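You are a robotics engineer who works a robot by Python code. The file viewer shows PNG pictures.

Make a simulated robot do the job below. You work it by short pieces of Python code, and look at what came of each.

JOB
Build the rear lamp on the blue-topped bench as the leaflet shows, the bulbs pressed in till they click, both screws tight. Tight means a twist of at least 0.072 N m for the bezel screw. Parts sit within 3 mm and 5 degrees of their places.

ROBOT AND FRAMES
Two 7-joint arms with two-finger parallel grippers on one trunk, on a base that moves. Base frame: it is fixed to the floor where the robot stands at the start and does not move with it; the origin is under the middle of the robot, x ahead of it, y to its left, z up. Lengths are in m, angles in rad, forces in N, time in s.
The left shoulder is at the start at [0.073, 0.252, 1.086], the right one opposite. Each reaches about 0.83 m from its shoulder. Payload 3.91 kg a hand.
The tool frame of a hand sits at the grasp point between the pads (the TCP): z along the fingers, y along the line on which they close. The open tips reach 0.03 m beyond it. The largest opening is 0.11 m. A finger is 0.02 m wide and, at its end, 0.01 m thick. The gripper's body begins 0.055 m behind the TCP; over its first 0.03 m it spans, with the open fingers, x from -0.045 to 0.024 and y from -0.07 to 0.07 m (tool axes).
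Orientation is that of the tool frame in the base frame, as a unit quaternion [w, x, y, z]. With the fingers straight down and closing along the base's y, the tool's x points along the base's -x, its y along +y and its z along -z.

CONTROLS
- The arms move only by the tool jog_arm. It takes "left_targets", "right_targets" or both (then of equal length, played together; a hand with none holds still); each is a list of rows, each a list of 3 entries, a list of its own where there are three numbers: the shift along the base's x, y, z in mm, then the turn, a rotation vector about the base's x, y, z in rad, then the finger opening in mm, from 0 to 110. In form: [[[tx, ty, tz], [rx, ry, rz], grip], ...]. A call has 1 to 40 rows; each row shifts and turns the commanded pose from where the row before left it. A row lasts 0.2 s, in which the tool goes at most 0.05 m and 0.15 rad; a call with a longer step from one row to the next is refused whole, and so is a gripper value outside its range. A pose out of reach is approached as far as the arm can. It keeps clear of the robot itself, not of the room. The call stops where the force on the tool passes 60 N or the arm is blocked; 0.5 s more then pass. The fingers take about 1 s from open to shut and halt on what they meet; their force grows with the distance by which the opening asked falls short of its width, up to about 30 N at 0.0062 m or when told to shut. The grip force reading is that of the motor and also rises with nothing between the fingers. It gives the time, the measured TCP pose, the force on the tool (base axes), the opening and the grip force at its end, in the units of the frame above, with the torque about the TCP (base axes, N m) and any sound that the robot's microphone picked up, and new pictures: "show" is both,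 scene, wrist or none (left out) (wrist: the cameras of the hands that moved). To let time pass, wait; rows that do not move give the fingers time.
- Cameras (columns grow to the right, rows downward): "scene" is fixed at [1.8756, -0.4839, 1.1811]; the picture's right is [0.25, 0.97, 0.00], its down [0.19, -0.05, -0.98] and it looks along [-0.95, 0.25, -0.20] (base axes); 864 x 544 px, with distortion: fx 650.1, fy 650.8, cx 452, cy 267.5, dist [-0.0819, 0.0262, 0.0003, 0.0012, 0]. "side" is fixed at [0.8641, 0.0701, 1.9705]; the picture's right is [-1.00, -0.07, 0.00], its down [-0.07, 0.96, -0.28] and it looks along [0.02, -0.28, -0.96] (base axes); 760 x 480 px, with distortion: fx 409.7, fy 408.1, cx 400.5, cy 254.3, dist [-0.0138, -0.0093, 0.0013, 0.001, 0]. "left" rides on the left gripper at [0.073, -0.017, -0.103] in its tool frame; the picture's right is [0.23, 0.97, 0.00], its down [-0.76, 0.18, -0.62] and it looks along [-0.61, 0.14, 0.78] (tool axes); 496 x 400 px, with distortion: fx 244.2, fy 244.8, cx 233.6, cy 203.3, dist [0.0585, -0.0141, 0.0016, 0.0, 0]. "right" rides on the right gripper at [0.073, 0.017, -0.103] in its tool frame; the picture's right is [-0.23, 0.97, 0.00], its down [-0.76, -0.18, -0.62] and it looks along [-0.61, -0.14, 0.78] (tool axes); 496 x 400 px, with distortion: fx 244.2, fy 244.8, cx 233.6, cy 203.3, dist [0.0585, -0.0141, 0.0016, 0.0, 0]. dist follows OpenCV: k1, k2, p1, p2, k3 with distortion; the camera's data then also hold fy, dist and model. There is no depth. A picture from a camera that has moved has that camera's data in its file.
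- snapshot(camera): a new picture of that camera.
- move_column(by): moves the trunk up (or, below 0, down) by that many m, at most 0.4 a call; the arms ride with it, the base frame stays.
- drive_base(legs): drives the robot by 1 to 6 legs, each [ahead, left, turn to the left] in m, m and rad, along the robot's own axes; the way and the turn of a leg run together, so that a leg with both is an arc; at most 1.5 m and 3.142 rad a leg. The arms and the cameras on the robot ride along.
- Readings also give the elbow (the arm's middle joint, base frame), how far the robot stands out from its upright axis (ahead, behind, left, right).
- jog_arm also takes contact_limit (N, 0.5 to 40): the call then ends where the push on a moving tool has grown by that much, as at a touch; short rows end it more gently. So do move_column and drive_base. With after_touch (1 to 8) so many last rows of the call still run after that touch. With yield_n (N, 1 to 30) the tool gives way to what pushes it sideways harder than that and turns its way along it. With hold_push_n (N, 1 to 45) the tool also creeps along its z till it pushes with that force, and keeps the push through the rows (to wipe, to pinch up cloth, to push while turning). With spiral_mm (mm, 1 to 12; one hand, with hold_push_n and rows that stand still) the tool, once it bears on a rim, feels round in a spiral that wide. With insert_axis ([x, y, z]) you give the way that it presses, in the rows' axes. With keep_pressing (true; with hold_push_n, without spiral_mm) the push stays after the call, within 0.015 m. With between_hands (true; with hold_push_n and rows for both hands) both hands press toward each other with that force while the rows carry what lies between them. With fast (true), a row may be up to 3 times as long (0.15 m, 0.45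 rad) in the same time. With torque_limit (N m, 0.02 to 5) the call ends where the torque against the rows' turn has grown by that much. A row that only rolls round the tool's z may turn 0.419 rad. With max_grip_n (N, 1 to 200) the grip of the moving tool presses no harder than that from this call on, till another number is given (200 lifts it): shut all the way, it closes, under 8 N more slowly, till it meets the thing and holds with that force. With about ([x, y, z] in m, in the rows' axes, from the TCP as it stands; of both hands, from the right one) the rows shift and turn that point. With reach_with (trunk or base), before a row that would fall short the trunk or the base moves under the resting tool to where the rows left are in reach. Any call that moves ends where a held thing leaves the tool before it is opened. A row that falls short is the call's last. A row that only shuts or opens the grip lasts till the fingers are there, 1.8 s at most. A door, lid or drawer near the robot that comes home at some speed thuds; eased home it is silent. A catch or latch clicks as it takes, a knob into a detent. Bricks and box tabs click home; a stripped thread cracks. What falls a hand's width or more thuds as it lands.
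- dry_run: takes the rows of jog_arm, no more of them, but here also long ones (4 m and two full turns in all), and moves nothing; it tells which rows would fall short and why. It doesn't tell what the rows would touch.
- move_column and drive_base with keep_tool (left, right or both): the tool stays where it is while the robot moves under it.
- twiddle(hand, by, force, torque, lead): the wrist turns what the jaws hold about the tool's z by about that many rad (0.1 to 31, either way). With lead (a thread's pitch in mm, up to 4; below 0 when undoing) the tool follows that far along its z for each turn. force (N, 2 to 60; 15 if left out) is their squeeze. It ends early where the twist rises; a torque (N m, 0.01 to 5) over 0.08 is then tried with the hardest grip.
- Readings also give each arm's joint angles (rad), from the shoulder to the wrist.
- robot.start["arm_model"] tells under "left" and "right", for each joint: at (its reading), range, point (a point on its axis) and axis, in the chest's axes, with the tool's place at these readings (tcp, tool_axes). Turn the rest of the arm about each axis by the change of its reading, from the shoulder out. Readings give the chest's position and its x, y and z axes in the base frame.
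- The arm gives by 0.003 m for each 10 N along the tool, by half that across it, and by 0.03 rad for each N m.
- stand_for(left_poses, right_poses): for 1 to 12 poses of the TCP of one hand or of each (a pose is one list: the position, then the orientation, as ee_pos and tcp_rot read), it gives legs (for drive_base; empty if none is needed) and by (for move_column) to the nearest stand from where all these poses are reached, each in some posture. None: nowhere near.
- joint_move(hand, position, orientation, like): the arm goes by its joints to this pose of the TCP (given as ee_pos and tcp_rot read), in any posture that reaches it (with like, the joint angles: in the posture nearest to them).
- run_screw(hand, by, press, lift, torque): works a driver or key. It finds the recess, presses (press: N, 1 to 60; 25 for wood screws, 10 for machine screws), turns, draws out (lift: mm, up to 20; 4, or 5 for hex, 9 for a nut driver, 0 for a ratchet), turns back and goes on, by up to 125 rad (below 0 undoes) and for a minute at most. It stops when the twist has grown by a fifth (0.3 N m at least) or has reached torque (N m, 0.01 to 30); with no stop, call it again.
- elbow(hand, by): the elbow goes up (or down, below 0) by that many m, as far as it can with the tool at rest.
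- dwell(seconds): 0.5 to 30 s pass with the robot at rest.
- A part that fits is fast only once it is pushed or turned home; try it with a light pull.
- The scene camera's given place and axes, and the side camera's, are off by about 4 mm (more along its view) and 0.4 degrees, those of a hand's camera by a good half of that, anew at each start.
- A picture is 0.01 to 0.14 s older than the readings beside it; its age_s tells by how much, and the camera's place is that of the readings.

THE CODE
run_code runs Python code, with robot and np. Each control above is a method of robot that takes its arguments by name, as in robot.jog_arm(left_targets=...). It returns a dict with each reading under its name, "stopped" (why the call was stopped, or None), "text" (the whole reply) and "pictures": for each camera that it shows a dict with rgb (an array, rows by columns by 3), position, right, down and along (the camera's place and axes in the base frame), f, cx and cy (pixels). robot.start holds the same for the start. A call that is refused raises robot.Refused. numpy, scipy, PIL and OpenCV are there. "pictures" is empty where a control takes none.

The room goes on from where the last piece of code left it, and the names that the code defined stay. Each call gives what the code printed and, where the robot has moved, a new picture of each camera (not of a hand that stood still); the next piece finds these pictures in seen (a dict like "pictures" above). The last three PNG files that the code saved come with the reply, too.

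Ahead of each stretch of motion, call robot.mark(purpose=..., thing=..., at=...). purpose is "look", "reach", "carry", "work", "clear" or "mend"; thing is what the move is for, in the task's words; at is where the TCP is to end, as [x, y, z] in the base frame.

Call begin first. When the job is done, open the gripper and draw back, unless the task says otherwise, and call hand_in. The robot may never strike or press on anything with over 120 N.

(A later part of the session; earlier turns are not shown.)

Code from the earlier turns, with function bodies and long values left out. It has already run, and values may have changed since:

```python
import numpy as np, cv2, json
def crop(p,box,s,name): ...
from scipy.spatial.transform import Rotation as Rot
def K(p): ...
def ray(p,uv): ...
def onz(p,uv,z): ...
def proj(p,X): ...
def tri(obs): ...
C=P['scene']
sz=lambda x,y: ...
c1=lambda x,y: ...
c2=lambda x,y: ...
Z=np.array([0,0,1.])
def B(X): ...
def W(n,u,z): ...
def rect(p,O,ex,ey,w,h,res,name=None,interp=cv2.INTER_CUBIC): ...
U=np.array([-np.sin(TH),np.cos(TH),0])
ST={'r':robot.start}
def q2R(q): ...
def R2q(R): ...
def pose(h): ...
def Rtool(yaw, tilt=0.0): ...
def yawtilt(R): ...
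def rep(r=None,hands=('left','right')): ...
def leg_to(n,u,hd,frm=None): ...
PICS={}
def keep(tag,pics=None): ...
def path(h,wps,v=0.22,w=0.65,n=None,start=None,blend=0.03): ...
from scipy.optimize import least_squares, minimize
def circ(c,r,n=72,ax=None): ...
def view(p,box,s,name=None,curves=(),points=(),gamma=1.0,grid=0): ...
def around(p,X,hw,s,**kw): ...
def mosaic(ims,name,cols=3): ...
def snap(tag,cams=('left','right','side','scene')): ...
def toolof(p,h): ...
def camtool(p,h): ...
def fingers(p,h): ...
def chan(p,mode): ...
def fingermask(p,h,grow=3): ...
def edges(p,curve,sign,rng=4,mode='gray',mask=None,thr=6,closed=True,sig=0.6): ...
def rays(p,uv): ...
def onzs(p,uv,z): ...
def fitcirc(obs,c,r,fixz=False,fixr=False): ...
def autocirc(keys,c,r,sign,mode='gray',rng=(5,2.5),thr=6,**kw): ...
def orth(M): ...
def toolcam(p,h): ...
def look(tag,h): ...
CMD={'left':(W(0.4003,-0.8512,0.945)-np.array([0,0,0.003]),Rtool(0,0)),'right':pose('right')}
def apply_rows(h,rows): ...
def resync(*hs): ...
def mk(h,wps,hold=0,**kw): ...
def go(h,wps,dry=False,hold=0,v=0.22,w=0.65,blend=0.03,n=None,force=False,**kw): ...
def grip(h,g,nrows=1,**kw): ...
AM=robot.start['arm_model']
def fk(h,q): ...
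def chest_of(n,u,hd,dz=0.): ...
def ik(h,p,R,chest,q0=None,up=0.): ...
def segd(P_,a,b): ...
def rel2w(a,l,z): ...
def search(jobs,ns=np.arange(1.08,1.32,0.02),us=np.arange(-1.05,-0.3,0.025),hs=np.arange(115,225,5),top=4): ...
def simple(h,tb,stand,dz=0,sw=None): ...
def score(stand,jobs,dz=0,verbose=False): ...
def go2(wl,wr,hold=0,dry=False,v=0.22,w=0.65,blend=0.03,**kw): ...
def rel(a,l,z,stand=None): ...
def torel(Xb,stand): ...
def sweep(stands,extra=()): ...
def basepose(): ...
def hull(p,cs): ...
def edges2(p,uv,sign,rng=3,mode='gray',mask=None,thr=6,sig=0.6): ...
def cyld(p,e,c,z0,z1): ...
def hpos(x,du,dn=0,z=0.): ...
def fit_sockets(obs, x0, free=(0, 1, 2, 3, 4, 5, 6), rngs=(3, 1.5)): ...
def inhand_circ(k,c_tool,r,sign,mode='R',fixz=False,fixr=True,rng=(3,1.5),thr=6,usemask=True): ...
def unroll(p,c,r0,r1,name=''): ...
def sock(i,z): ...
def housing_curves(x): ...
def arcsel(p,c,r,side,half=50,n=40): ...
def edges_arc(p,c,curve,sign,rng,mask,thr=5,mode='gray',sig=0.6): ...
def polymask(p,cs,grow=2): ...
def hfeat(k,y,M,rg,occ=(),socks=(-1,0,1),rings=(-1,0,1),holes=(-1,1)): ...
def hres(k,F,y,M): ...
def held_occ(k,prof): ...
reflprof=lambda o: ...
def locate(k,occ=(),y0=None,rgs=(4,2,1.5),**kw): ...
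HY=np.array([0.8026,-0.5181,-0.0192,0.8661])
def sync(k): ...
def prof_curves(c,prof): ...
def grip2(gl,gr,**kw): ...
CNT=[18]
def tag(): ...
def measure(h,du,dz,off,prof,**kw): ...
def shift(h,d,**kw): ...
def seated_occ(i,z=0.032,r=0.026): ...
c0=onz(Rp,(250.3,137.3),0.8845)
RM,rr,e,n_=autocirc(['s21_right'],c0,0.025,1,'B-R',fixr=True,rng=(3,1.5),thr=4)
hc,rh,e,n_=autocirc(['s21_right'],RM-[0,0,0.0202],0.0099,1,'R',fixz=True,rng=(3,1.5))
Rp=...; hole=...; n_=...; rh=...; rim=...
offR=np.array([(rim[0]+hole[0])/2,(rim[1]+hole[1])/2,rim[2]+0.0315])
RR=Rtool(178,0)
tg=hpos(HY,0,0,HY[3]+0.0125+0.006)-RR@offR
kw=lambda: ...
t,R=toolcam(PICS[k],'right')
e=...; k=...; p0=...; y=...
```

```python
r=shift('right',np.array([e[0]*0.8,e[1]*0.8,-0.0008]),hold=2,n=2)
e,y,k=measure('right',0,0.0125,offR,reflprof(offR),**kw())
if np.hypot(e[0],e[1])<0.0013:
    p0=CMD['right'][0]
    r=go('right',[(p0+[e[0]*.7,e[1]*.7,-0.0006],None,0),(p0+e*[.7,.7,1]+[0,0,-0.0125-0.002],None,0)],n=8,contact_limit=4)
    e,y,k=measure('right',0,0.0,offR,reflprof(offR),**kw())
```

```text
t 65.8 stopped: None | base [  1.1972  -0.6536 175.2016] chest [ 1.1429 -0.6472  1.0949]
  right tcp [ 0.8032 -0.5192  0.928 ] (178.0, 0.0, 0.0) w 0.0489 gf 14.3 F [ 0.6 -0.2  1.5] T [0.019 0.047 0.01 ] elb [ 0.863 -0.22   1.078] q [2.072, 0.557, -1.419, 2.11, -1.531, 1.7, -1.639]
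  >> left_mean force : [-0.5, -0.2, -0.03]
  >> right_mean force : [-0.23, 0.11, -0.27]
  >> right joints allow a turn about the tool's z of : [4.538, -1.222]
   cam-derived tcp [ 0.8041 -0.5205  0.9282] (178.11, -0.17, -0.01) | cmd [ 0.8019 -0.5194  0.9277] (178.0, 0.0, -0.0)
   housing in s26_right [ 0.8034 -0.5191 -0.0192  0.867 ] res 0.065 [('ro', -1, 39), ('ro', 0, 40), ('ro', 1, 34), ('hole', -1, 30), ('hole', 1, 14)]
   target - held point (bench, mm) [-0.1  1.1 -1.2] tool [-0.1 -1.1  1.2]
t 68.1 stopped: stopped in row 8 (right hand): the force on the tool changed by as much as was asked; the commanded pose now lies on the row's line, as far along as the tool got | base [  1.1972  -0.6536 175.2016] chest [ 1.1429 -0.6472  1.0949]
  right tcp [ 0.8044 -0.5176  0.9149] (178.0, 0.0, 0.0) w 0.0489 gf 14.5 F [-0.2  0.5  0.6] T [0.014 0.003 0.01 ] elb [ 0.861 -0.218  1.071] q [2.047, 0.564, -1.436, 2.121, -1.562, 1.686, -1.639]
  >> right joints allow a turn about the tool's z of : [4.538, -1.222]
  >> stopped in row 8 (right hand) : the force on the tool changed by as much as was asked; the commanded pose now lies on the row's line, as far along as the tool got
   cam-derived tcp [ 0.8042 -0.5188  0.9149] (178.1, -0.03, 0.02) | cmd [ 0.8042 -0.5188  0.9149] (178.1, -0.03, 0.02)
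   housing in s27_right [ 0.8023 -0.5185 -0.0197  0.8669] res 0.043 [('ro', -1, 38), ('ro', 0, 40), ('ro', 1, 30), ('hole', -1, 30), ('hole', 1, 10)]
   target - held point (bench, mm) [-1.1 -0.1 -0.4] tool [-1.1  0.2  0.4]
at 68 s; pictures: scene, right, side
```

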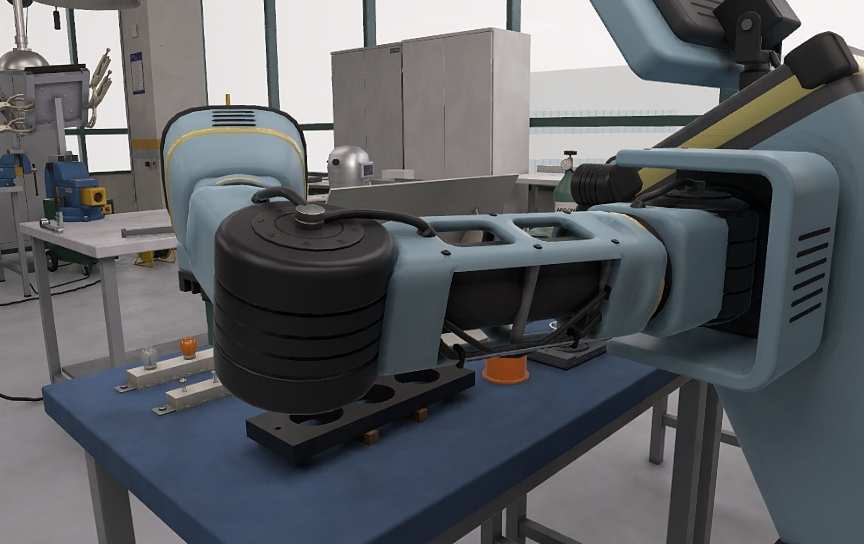

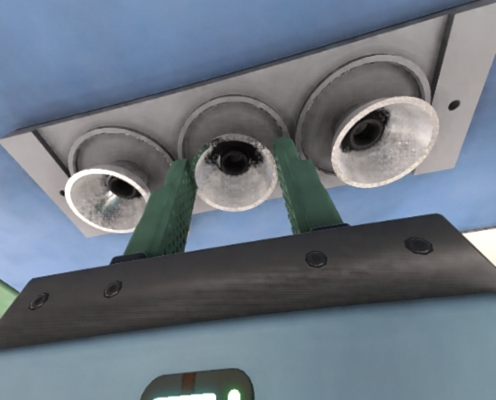

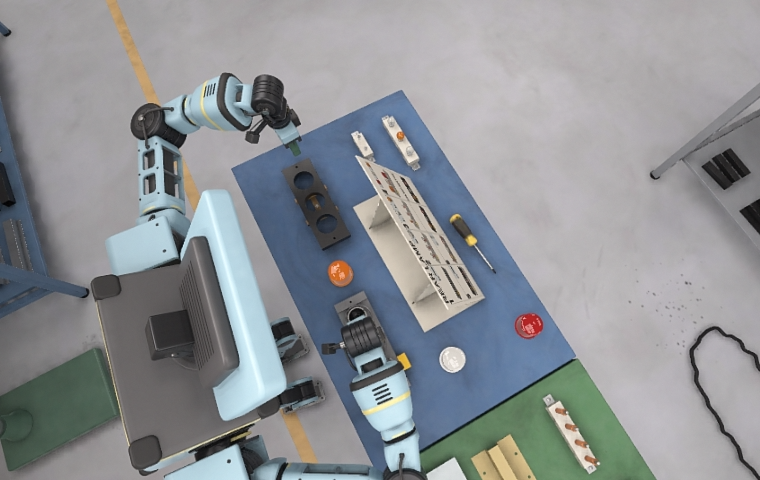

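```python
ims=[view(PICS['s5_left'],(15,110,125,190),7,grid=10,gamma=1.6),view(PICS['s9_left'],(40,125,160,200),6.4,grid=10,gamma=1.4),view(PICS['s9_right'],(386,130,496,210),7,grid=10,gamma=1.6),view(C,(110,315,260,405),5.1,grid=10,gamma=0.8)]
mosaic(ims,'m.png',2)
view(PICS['s2_left'],(135,135,235,225),10,'a.png',grid=10)
view(C,(130,320,240,400),12,'b.png',grid=5,gamma=0.7)
```

```text
at 68 s; pictures: m.png, a.png, b.png
```

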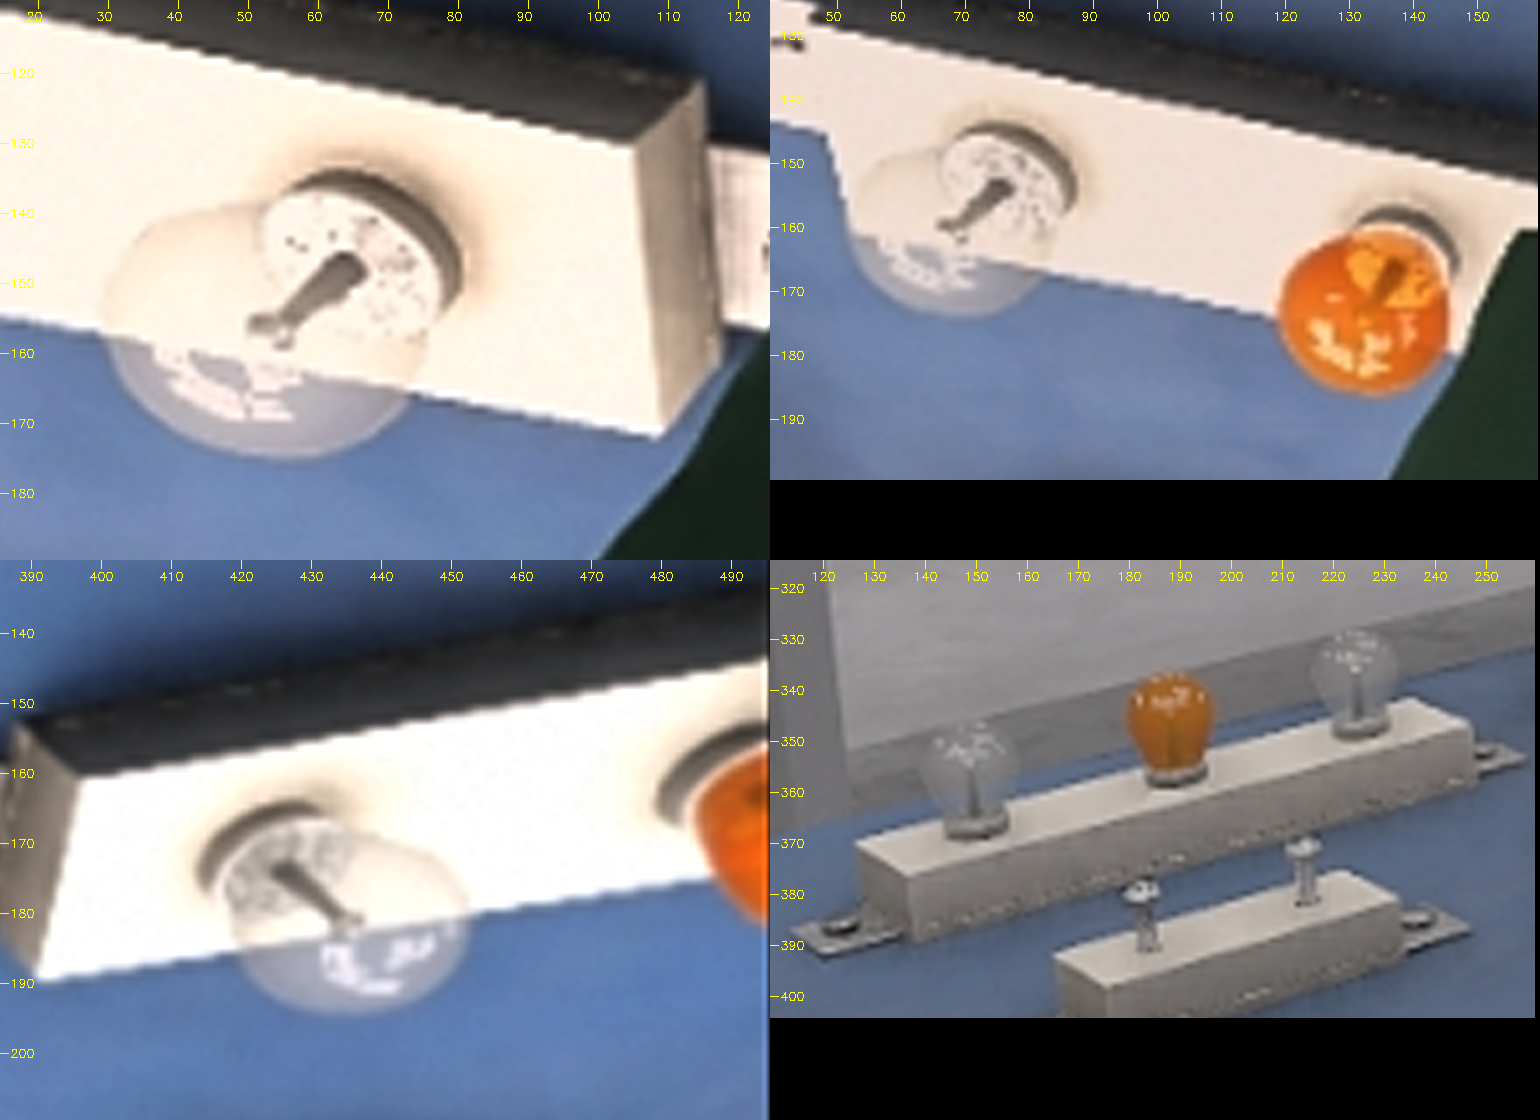

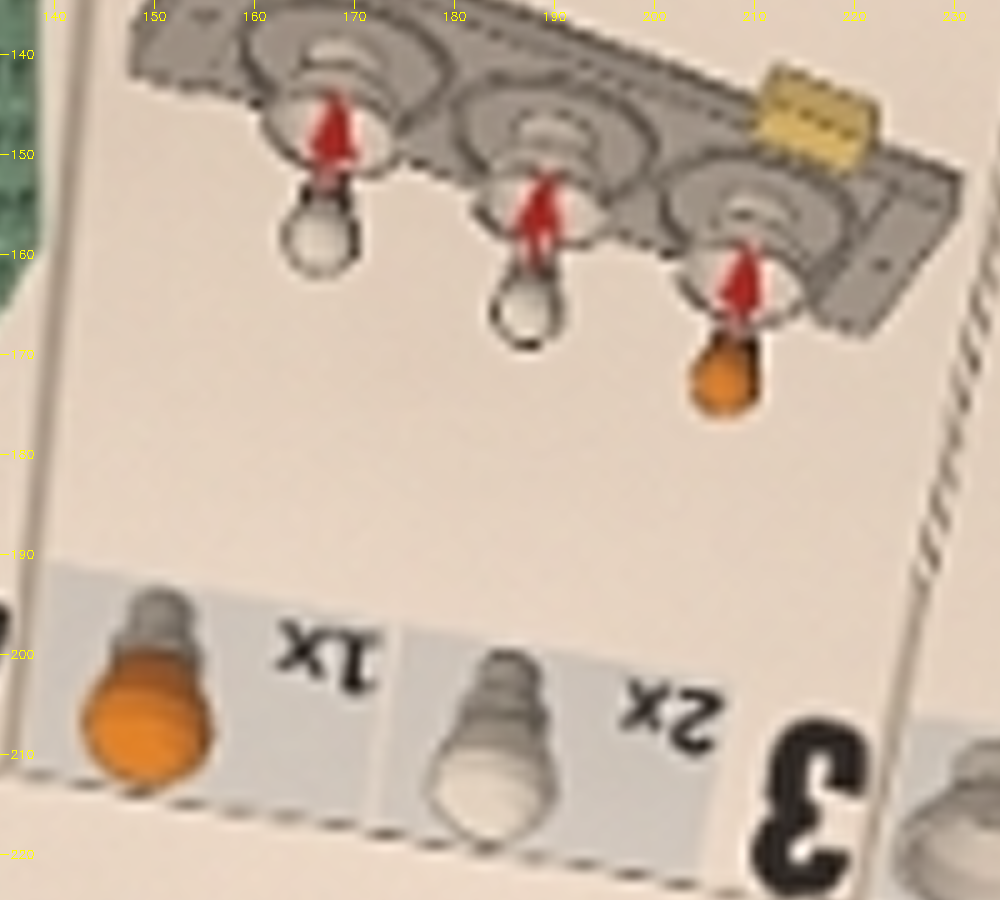

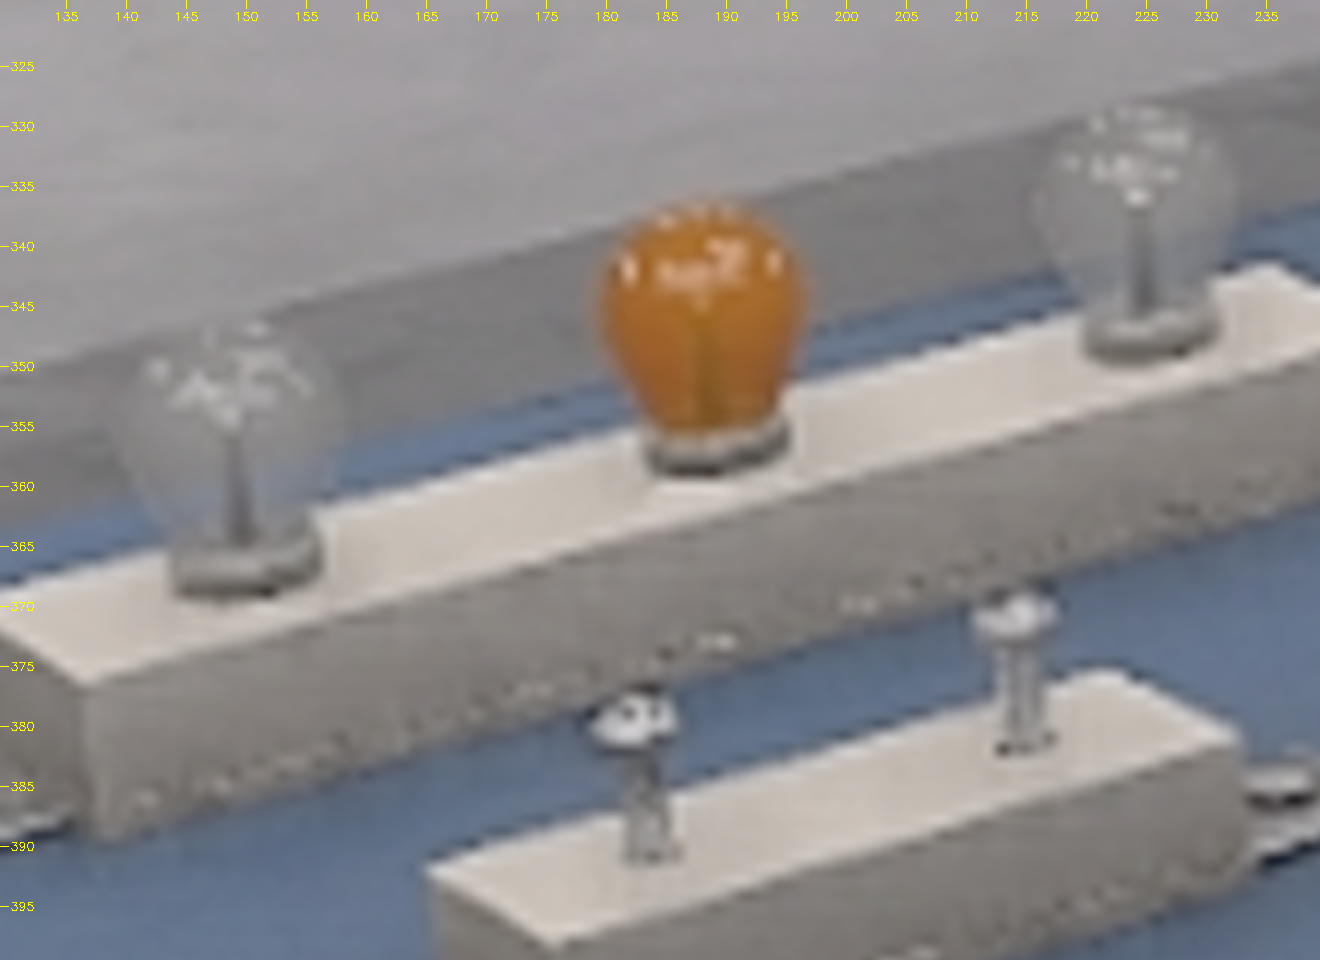

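```python
bA,e=tri([(PICS['s9_left'],(75.5,154)),(PICS['s9_right'],(426,174.3)),(PICS['s1_right'],(236.2,205.5))]);print('A collar top',B(bA),e)
bAg,e=tri([(PICS['s9_left'],(68,160)),(PICS['s9_right'],(435.5,181))]);print('A filament',B(bAg),e)
print('C collar',B(onz(PICS['s5_left'],(64.7,148.3),bA[2])),'C fil',B(onz(PICS['s5_left'],(53.3,156.8),bAg[2])))
bB,e=tri([(PICS['s9_left'],(132.3,173.2)),(PICS['s1_right'],(277.1,201.7))]);print('amber globe',B(bB),e)
LP=np.array([[0.470+(0.627-0.470)*a,u,0.853+(1.117-0.853)*a] for a in np.linspace(0,1,24) for u in np.linspace(-0.90,-0.477,40)])
def check(h,stand,ptsb,yaw,q0=None,up=0.,steps=5):
    ch=chest_of(*stand);q=q0;out=[]
    P_=[np.array(a)+(np.array(b)-np.array(a))*s for a,b in zip(ptsb[:-1],ptsb[1:]) for s in np.linspace(0,1,steps,endpoint=False)]+[np.array(ptsb[-1])]
    for pb in P_:
        q,er,J=ik(h,W(*pb),Rtool(yaw,0),ch,q,up);Jb=np.array([B(j) for j in J])
        cl=min(segd(LP,Jb[1],Jb[3])-0.06,segd(LP,Jb[3],Jb[5])-0.065,segd(LP,Jb[5],pb+[0,0,0.055])-0.075)
        out.append([*pb,er,cl,np.linalg.norm(Jb[5]-Jb[1]),q[3],q[5],q[6]])
    return np.array(out)
pth=[(0.436,-1.082,0.917),(0.435,-0.968,0.917),(0.435,-0.975,0.98),(0.50,-1.03,0.99),(0.68,-1.03,0.99),(0.77,-0.85,0.99),(0.80,-0.596,0.97),(0.801,-0.596,0.93),(0.804,-0.44,0.93)]
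for stand in[(1.26,-0.85,140),(1.27,-0.84,140),(1.29,-0.88,132),(1.25,-0.82,146)]:
    o=check('left',stand,pth,185,ST['r']['left_joint angles']);print(stand,'err',o[:,3].max().round(4),'clear',o[:,4].min().round(3),o[o[:,4].argmin(),:3],'D',o[:,5].min().round(3),o[:,5].max().round(3),'q4',o[:,6].min().round(2),o[:,6].max().round(2),'q6',o[:,7].max().round(2),'q7',o[:,8].min().round(2),o[:,8].max().round(2))
    if stand==(1.27,-0.84,140): print(o[::2].round(3))
```

```text
A collar top [ 0.4362 -1.0845  0.8783] [0.0021, 0.002, 0.0041]
A filament [ 0.434  -1.0838  0.8904] [0.0, 0.0]
C collar [ 0.435  -0.9658  0.8783] C fil [ 0.4358 -0.967   0.8904]
amber globe [ 0.4335 -1.0265  0.8926] [0.0011, 0.0011]
(1.26, -0.85, 140) err 0.0553 clear 0.028 [ 0.801 -0.596  0.93 ] D 0.322 0.613 q4 0.8 2.28 q6 1.81 q7 -2.77 -1.12
(1.27, -0.84, 140) err 0.0497 clear 0.031 [ 0.716 -0.958  0.99 ] D 0.326 0.623 q4 0.68 2.27 q6 1.81 q7 -2.86 -1.15
[[ 0.436 -1.082  0.917  0.     0.128  0.623  0.68   1.6   -2.855]
 [ 0.436 -1.036  0.917  0.     0.089  0.618  0.74   1.6   -2.751]
 [ 0.435 -0.991  0.917  0.     0.053  0.617  0.759  1.6   -2.667]
 [ 0.435 -0.969  0.93   0.     0.045  0.618  0.749  1.618 -2.638]
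 [ 0.435 -0.972  0.955  0.     0.057  0.619  0.729  1.656 -2.652]
 [ 0.435 -0.975  0.98   0.     0.065  0.622  0.695  1.695 -2.672]
 [ 0.461 -0.997  0.984  0.     0.066  0.597  0.947  1.698 -2.576]
 [ 0.487 -1.019  0.988  0.     0.07   0.573  1.13   1.702 -2.518]
 [ 0.536 -1.03   0.99   0.     0.061  0.526  1.415  1.718 -2.391]
 [ 0.608 -1.03   0.99   0.     0.055  0.455  1.756  1.735 -2.216]
 [ 0.68  -1.03   0.99   0.     0.065  0.386  2.045  1.684 -2.082]
 [ 0.716 -0.958  0.99   0.     0.031  0.349  2.182  1.677 -1.802]
 [ 0.752 -0.886  0.99   0.     0.05   0.329  2.257  1.673 -1.521]
 [ 0.776 -0.799  0.986  0.     0.074  0.344  2.2    1.672 -1.281]
 [ 0.788 -0.698  0.978  0.     0.05   0.399  1.992  1.671 -1.166]
 [ 0.8   -0.596  0.97   0.005  0.039  0.454  1.76   1.542 -1.167]
 [ 0.8   -0.596  0.954  0.005  0.037  0.453  1.768  1.532 -1.162]
 [ 0.801 -0.596  0.938  0.004  0.035  0.451  1.774  1.521 -1.157]
 [ 0.802 -0.565  0.93   0.011  0.035  0.455  1.759  1.387 -1.171]
 [ 0.803 -0.502  0.93   0.027  0.037  0.461  1.732  1.122 -1.19 ]
 [ 0.804 -0.44   0.93   0.05   0.041  0.466  1.71   0.854 -1.19 ]]
(1.29, -0.88, 132) err 0.0 clear 0.031 [ 0.716 -0.958  0.99 ] D 0.331 0.624 q4 0.67 2.25 q6 1.84 q7 -2.85 -1.16
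(1.25, -0.82, 146) err 0.0692 clear 0.031 [ 0.716 -0.958  0.99 ] D 0.324 0.62 q4 0.73 2.28 q6 1.78 q7 -2.83 -1.15
at 68 s; pictures: none, as the robot has not moved
```

```python
stand=(1.27,-0.84,140);ch=chest_of(*stand);q=np.array([2.145,0.194,-1.548,1.868,-1.525,1.592,-1.47])
for u in(-0.70,-0.6,-0.55,-0.5,-0.44):
    q,er,J=ik('left',W(0.803,u,0.93),Rtool(185,0),ch,q);print(u,q.round(3),round(er,4),B(J[3]).round(3))
def emul(h,stand,ptsb,yaw,g=40):
    cur=basepose();p,R=CMD[h];rows=[]
    for pb in ptsb:
        a,l=torel(pb,stand);p1=rel(a,l,pb[2]);R1=Rtool(yaw-stand[2]+cur[2],0)
        rows.append([list((p1-p)*1000),list(Rot.from_matrix(R1@R.T).as_rotvec()),g]);p,R=p1,R1
    return rows
for stand in[(1.27,-0.84,140),(1.29,-0.88,132)]:
    rl=emul('left',stand,pth,185);pr,Rr=CMD['right']
    rr=[[list((rel(0.42,-0.32,0.99)-pr)*1000),[0,0,0],0]]+[[[0,0,0],[0,0,0],0]]*(len(rl)-1)
    print(stand,robot.dry_run(left_targets=rl,right_targets=rr)['text'])
```

```text
-0.7 [ 2.177  0.819 -1.552  2.065 -1.495  1.61  -1.108] 0.0 [ 0.718 -0.997  1.106]
-0.6 [ 2.162  0.526 -1.547  1.735 -1.515  1.614 -1.145] 0.0 [ 0.729 -0.899  1.105]
-0.55 [ 2.159  0.378 -1.547  1.534 -1.525  1.615 -1.199] 0.0 [ 0.746 -0.853  1.105]
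-0.5 [ 2.157  0.221 -1.547  1.296 -1.534  1.617 -1.28 ] 0.0 [ 0.77  -0.807  1.105]
-0.44 [ 2.156 -0.005 -1.548  0.916 -1.546  1.618 -1.434] 0.0 [ 0.818 -0.748  1.105]
(1.27, -0.84, 140) every row is in reach
(1.29, -0.88, 132) every row is in reach
at 68 s; pictures: scene, side
```

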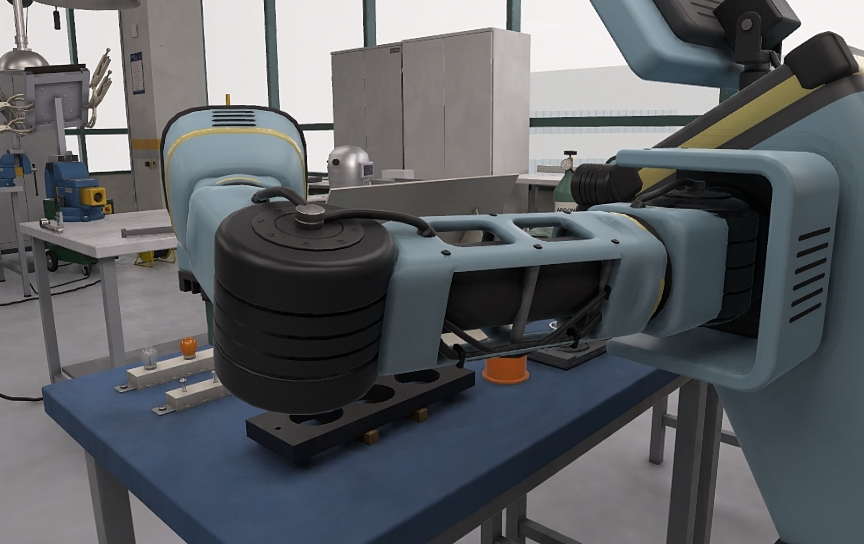

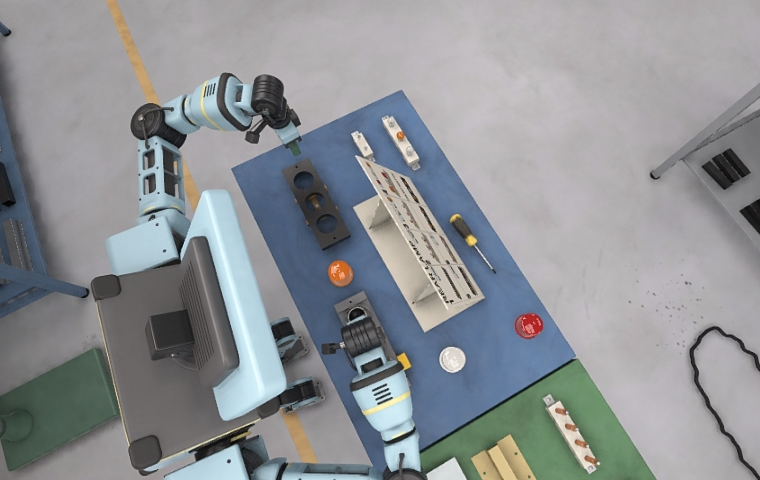

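```python
def ik(h,p,R,chest,q0=None,up=0.):
    cp,cR=chest;pl=cR.T@(p-cp);Rl=cR.T@R;zl=cR.T@Z;rg=np.array(AM[h]['range'])
    def f(q):
        a,b,J=fk(h,q);d=J[5]-J[1];s=(J[3]-J[1])@d/(d@d);off=J[3]-J[1]-s*d
        return np.concatenate([(a-pl)*3,Rot.from_matrix(b@Rl.T).as_rotvec(),[1.0*(off@zl-up)],3*np.maximum(0,q-rg[:,1])+3*np.minimum(0,q-rg[:,0])])
    s=least_squares(f,np.array(q0 if q0 is not None else AM[h]['at'],float),method='lm',max_nfev=600)
    a,b,J=fk(h,s.x);return s.x,np.linalg.norm(a-pl),(cR@J.T).T+cp
ST2=(1.268,-0.84,140)
robot.mark(purpose='clear',thing='third reflector',at=list(rel(0.42,-0.26,0.99)))
r=grip('right',60)
p0=CMD['right'][0];sync('s17_left');h0=basepose()[2]
aL=torel((0.455,-1.04),ST2);print(aL)
r=go2([(rel(*aL,0.985),Rtool(185+h0-140,0),38)],[(p0+[0,0,0.055],None,60),(rel(0.42,-0.26,0.995),Rtool(h0-5,0),72)])
def armpts():
    out=[]
    for h in('left','right'):
        t=B(ST['r'][h+'_ee_pos']);e=B(ST['r'][h+'_elbow']);w=t+[0,0,0.19]
        for X in(t+[0,0,0.06],w,(w+e)/2,e): out.append((*torel(X,basepose()),X[2]))
    return out
legs=sweep([ST2],armpts())
```

```text
t 68.6 stopped: None | base [  1.1972  -0.6536 175.2016] chest [ 1.1429 -0.6472  1.0949]
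  right tcp [ 0.8045 -0.5177  0.9148] (178.0, 0.0, 0.0) w 0.0598 gf 0.0 F [ 0.2 -0.4  0.3] T [0.014 0.003 0.01 ] elb [ 0.866 -0.222  1.068] q [2.047, 0.564, -1.436, 2.121, -1.562, 1.686, -1.639]
  >> left_mean force : [-0.13, -0.04, -0.23]
  >> right_mean force : [-0.3, -0.17, -0.15]
  >> right joints allow a turn about the tool's z of : [4.538, -1.222]
(np.float64(0.49423661031842103), np.float64(0.6757952152989523))
t 70.7 stopped: None | base [  1.1972  -0.6536 175.2016] chest [ 1.144  -0.6466  1.0963]
  left tcp [ 0.6513 -1.2856  0.9864] (-139.94, 0.62, -0.32) w 0.0384 gf 0.0 F [-0.2  0.1  0.5] T [-0.014 -0.003  0.03 ] elb [ 0.934 -1.183  1.101] q [2.143, 1.197, -1.264, 0.89, -1.78, 1.831, -2.691]
  right tcp [ 0.8012 -0.359   0.993 ] (170.22, 0.11, -0.02) w 0.072 gf 0.1 F [ 0.  -0.4  0.4] T [ 0.025 -0.016  0.   ] elb [ 0.967 -0.115  1.096] q [2.122, 1.002, -1.267, 2.128, -1.395, 1.833, -1.902]
  >> left joints allow a turn about the tool's z of : [0.175, -5.585]
  >> right joints allow a turn about the tool's z of : [4.887, -1.047]
legs [[-0.139  0.148 -0.614]] len [0.2] 
 body-bench [0.133 0.187 0.054 0.084 0.169 0.439 0.585] 
 arm-leaflet [0.179 0.226 0.184 0.252 0.223 0.223 0.355 0.5  ]
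at 71 s; pictures: scene, right, left, side
```

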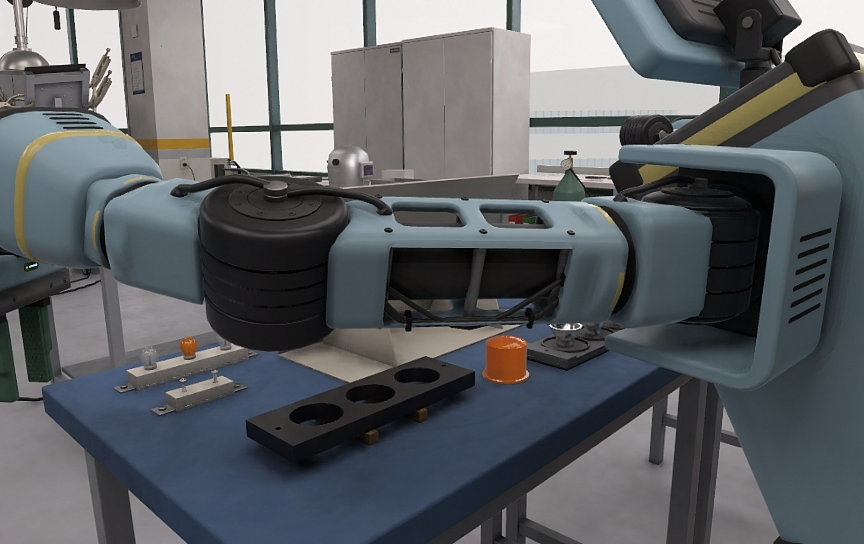

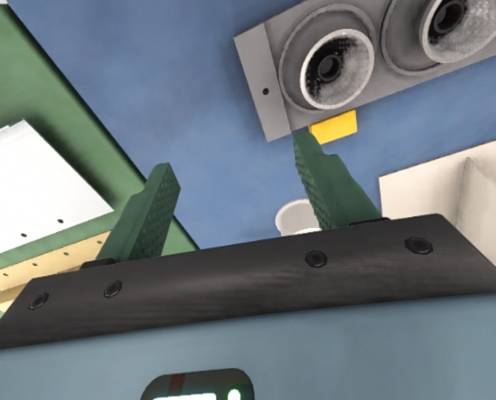

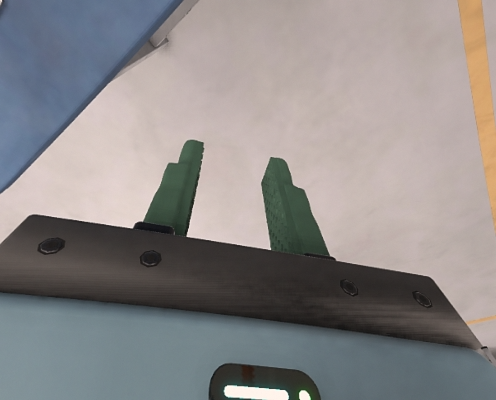

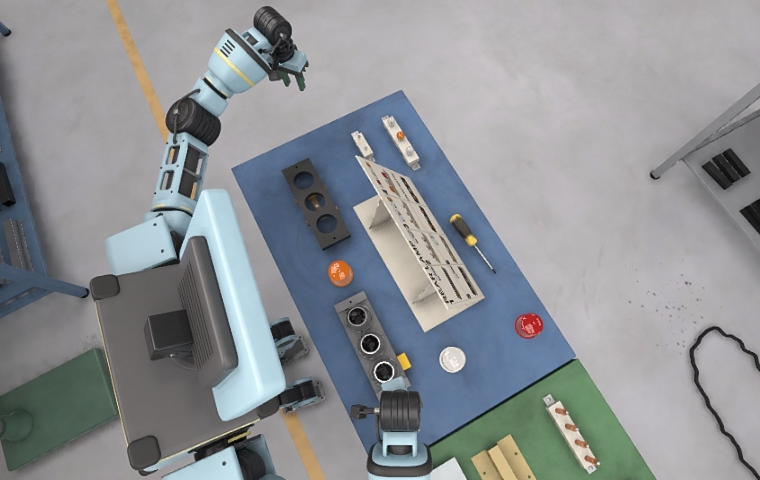

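```python
keep('s28',seen)
robot.mark(purpose='reach',thing='amber bulb',at=list(W(0.434,-1.026,0.917)))
r=robot.drive_base(legs=legs);rep(r);resync()
L=look('s29','left');keep('s29f',r['pictures'])
view(L,(100,0,420,240),4.5,'a.png',grid=10,points=[W(0.434,u,0.892) for u in(-1.083,-1.026,-0.967)],gamma=1.3)
```

```text
t 73.1 stopped: None | base [  1.2673  -0.8382 139.9541] chest [ 1.2232 -0.7988  1.0959]
  left tcp [ 0.4536 -1.0347  0.9874] (-175.29, 0.76, -0.26) w 0.0384 gf 0.1 F [ 0.8 -0.1  0.2] T [ 0.002  0.022 -0.04 ] elb [ 0.743 -1.117  1.098] q [2.143, 1.197, -1.264, 0.892, -1.78, 1.831, -2.691]
  right tcp [ 1.1092 -0.3636  0.9938] (134.98, 0.11, 0.01) w 0.072 gf 0.1 F [-0.3  0.2  0.4] T [ 0.014  0.003 -0.03 ] elb [ 1.388 -0.264  1.098] q [2.122, 1.0, -1.267, 2.128, -1.395, 1.833, -1.902]
   cam-derived tcp [ 0.4527 -1.0346  0.9864] (-175.23, 0.58, -0.31) | cmd [ 0.4527 -1.0346  0.9864] (-175.23, 0.58, -0.31)
at 73 s; pictures: scene, right, left, side, a.png
```

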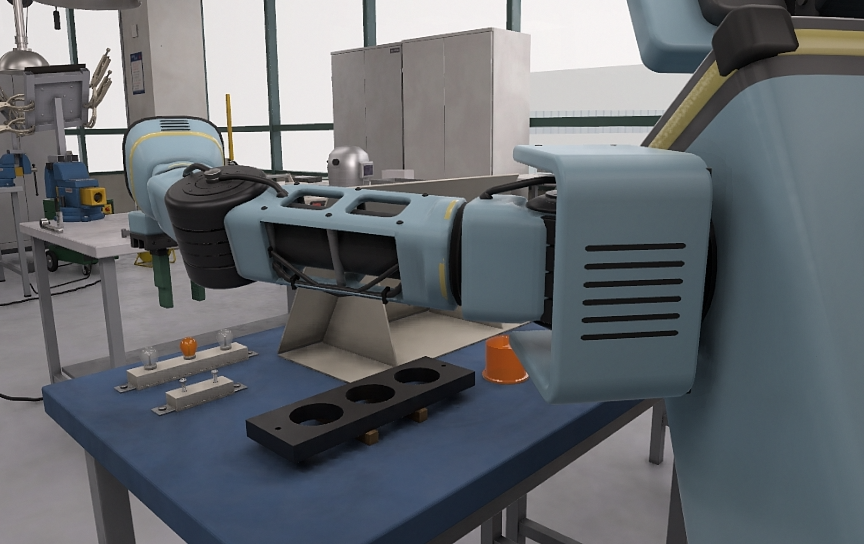

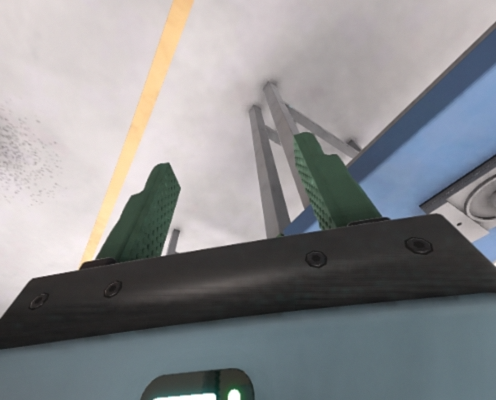

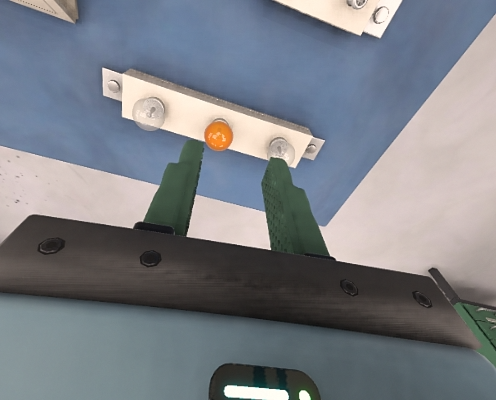

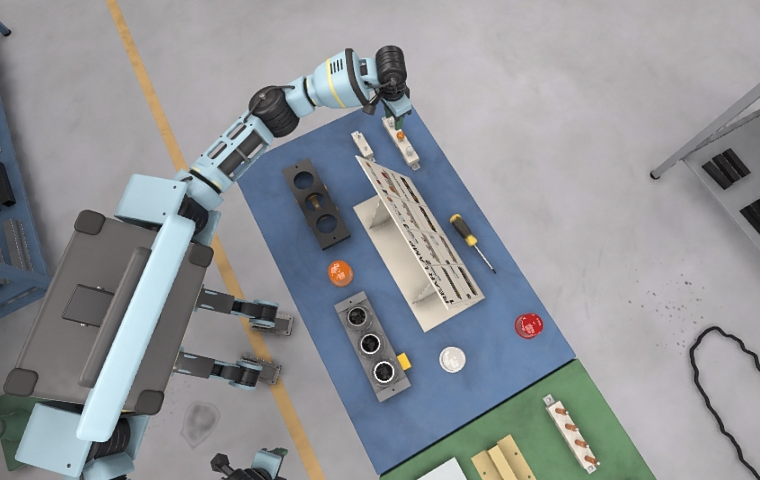

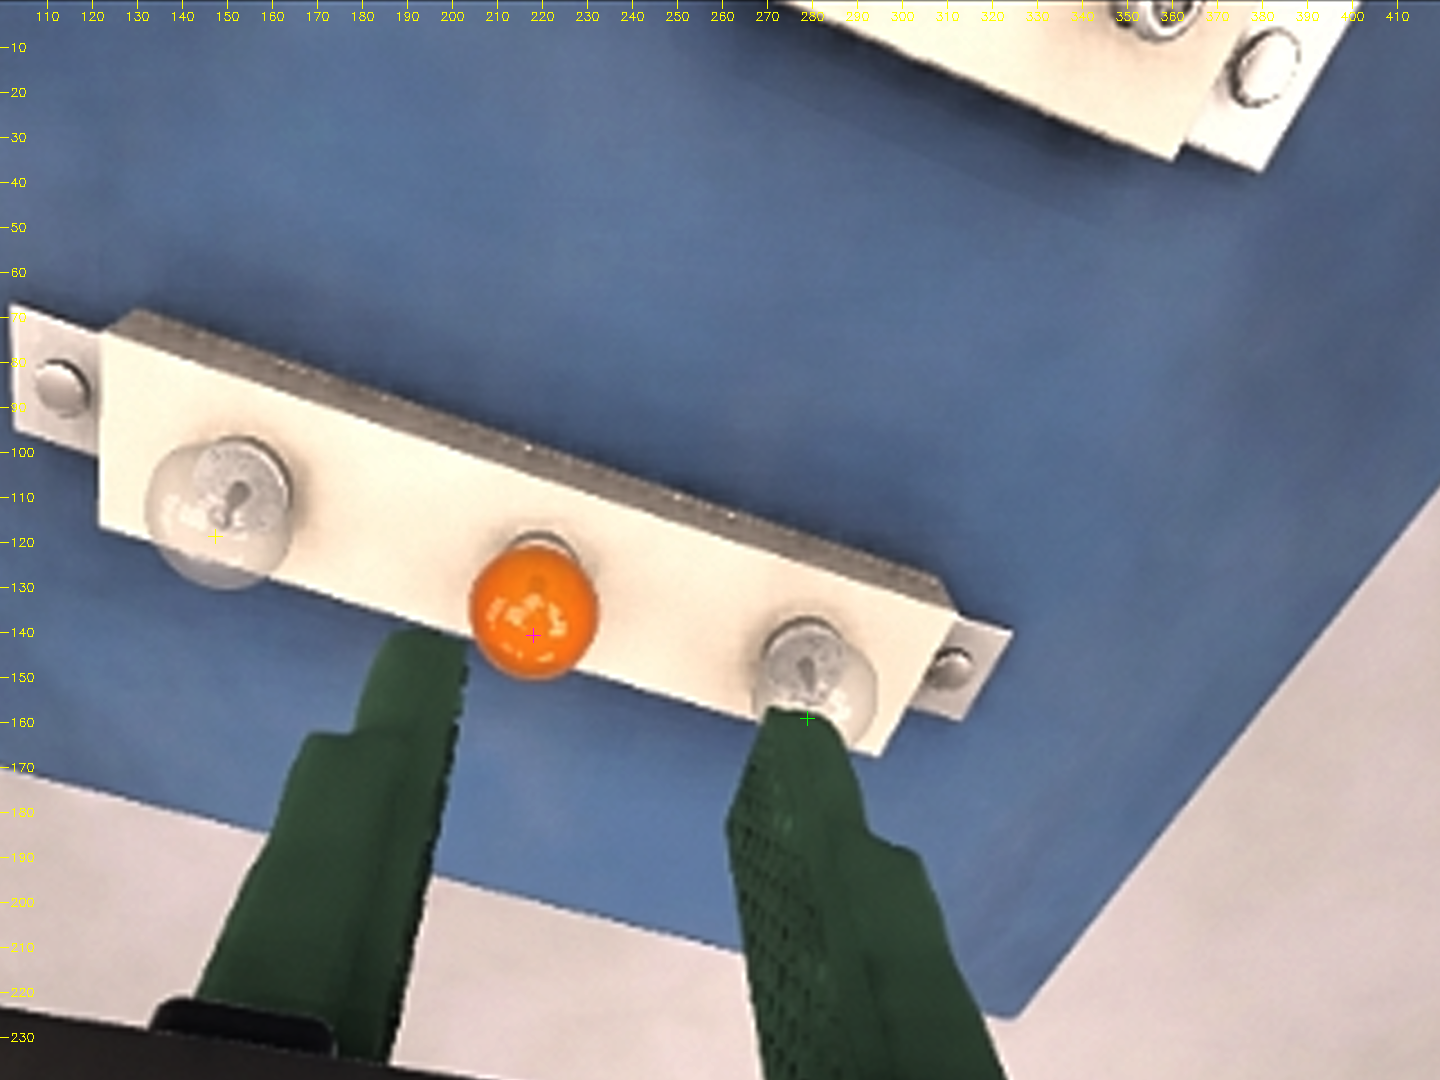

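```python
L=PICS['s29_left']
for nm,o in dict(pp=[(L,(121.5,73.5)),(PICS['s5_left'],(108.8,172))],mp=[(L,(121.5,116.3)),(PICS['s5_left'],(104.8,130.8))],pm=[(L,(312,135)),(PICS['s9_right'],(391,189.7))],mm=[(L,(295,167.5)),(PICS['s9_right'],(397.3,161))],
   colC=[(L,(152.8,108.3)),(PICS['s5_left'],(64.7,148.3))],filC=[(L,(149,114)),(PICS['s5_left'],(53.3,156.8))],colA=[(L,(278.3,147)),(PICS['s9_right'],(426,174.3)),(PICS['s9_left'],(75.5,154))],
   tabscrew=[(L,(113,86)),(PICS['s5_left'],(130,147))],corner=[(L,(324,226)),(PICS['s9_right'],(291.5,87))]).items():
    X,e=tri(o);print(nm,B(X),e)
def sph_curve(p,c,r,n=60):
    d=c-np.array(p['position']);D=np.linalg.norm(d);d/=D;e1=np.cross(d,Z);e1/=np.linalg.norm(e1);e2=np.cross(d,e1)
    return circ(c-d*r*r/D,r*np.sqrt(1-r*r/D/D),n,(e1,e2))
def sph_res(p,e,c,r):
    d=rays(p,e);d/=np.linalg.norm(d,axis=1)[:,None];v=c-np.array(p['position']);return np.linalg.norm(v-(d@v)[:,None]*d,axis=1)-r
def fit_sphere(keys,c,r,sign,mode,fixr=False,fixz=False,rngs=(5,2,1.5),thr=5,top=True):
    for rg in rngs:
        E=[]
        for k in keys:
            p=PICS[k];cu=sph_curve(p,c,r);e=edges(p,cu,sign,rg,mode,fingermask(p,k.split('_')[1],2),thr)
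            if top and len(e):
                d=rays(p,e);d/=np.linalg.norm(d,axis=1)[:,None];v=c-np.array(p['position']);zz=((d@v)[:,None]*d-v)[:,2];e=e[zz>-0.002]
            E.append((p,e))
        f=lambda x:np.concatenate([sph_res(p,e,x[:3],x[3]) for p,e in E if len(e)]+[[(x[3]-r)*(100 if fixr else 1e-3),(x[2]-c[2])*(100 if fixz else 1e-3)]])*1000
        s=least_squares(f,np.r_[c,r],loss='soft_l1',f_scale=0.2,x_scale=1e-3);c=s.x[:3];r=s.x[3]
    return c,r,round(float(np.median(np.abs(s.fun))),3),[len(e) for p,e in E]
c,rb,e,n_=fit_sphere(['s29_left','s9_left','s1_right'],W(0.436,-1.026,0.889),0.012,-1,'R-B');print(B(c),rb,e,n_)
c,rb,e,n_=fit_sphere(['s29_left','s9_left'],W(0.436,-1.026,0.889),0.012,-1,'R-B');print(B(c),rb,e,n_)
```

```text
pp [ 0.454  -0.9401  0.8709] [0.0004, 0.0004]
mp [ 0.4187 -0.9404  0.8702] [0.0002, 0.0002]
pm [ 0.4554 -1.1094  0.8687] [0.0006, 0.0006]
mm [ 0.419  -1.1103  0.8689] [0.0009, 0.0009]
colC [ 0.4368 -0.9671  0.8758] [0.0003, 0.0003]
filC [ 0.4368 -0.9675  0.8892] [0.0003, 0.0003]
colA [ 0.4365 -1.0837  0.8749] [0.0011, 0.0009, 0.0013]
tabscrew [ 0.4363 -0.9281  0.8551] [0.0004, 0.0004]
corner [ 0.3334 -1.205   0.8405] [0.0, 0.0]
[ 0.4367 -1.0261  0.891 ] 0.011041089278708647 0.647 [34, 34, 35]
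[ 0.4361 -1.0254  0.8887] 0.011552533933374297 0.206 [41, 26]
at 73 s; pictures: none, as the robot has not moved
```

```python
ZG=0.889;RG=0.0118;RBk=Rtool(185,0)
BUL={'C':W(0.4367,-0.967,ZG),'B':W(0.4365,-1.0253,ZG),'A':W(0.4365,-1.0835,ZG)}
sync('s29_left')
r=go('left',[(BUL['B']+[0,0,0.048],RBk,38)],hold=1,v=0.15)
L=look('s30','left');t,R=sync('s30_left')
c,rb,e,n_=fit_sphere(['s30_left'],BUL['B'],RG,-1,'R-B',fixz=True,rngs=(7,3,1.5));print(B(c),rb,e,n_)
r=go('left',[(c+[0,0,0.026],RBk,38)],hold=1,v=0.06)
L=look('s31','left');t,R=sync('s31_left')
c,rb,e,n_=fit_sphere(['s31_left'],c,RG,-1,'R-B',fixz=True,rngs=(6,3,1.5));print(B(c),rb,e,n_,'tool',R.T@(c-t))
view(L,(150,100,320,230),8,'a.png',grid=10,curves=[sph_curve(L,c,rb),circ(c-[0,0,0.019],0.0085),circ(c-[0,0,0.0135],0.0085)]+fingers(L,'left'))
```

```text
t 74.2 stopped: None | base [  1.2673  -0.8384 139.9541] chest [ 1.2231 -0.7988  1.0959]
  left tcp [ 0.4362 -1.0248  0.9372] (-175.18, 0.29, 0.14) w 0.0384 gf 0.0 F [-0.3  0.9  0.1] T [-0.017  0.011  0.02 ] elb [ 0.735 -1.096  1.084] q [2.051, 1.134, -1.276, 0.778, -1.766, 1.721, -2.733]
  >> left joints allow a turn about the tool's z of : [0.175, -5.76]
   cam-derived tcp [ 0.4363 -1.0249  0.936 ] (-175.25, 0.12, 0.11) | cmd [ 0.4365 -1.0253  0.937 ] (-175.0, 0.0, -0.0)
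[ 0.437  -1.0248  0.889 ] 0.011821464255257041 0.064 [41]
t 75.6 stopped: None | base [  1.2673  -0.8384 139.9541] chest [ 1.2232 -0.7988  1.0959]
  left tcp [ 0.4373 -1.0247  0.9166] (-175.18, 0.4, 0.11) w 0.0384 gf 0.1 F [-0.4  0.1 -0.1] T [ 0.023 -0.038 -0.04 ] elb [ 0.734 -1.1    1.077] q [2.0, 1.143, -1.274, 0.796, -1.745, 1.677, -2.723]
  >> left joints allow a turn about the tool's z of : [0.175, -5.76]
   cam-derived tcp [ 0.4369 -1.0247  0.9162] (-175.37, 0.22, 0.04) | cmd [ 0.437  -1.0248  0.915 ] (-175.0, 0.0, -0.0)
[ 0.4365 -1.0249  0.889 ] 0.012112240918340187 0.059 [39] tool [-0.0003  0.0002  0.0272]
at 76 s; pictures: scene, left, side, a.png
```

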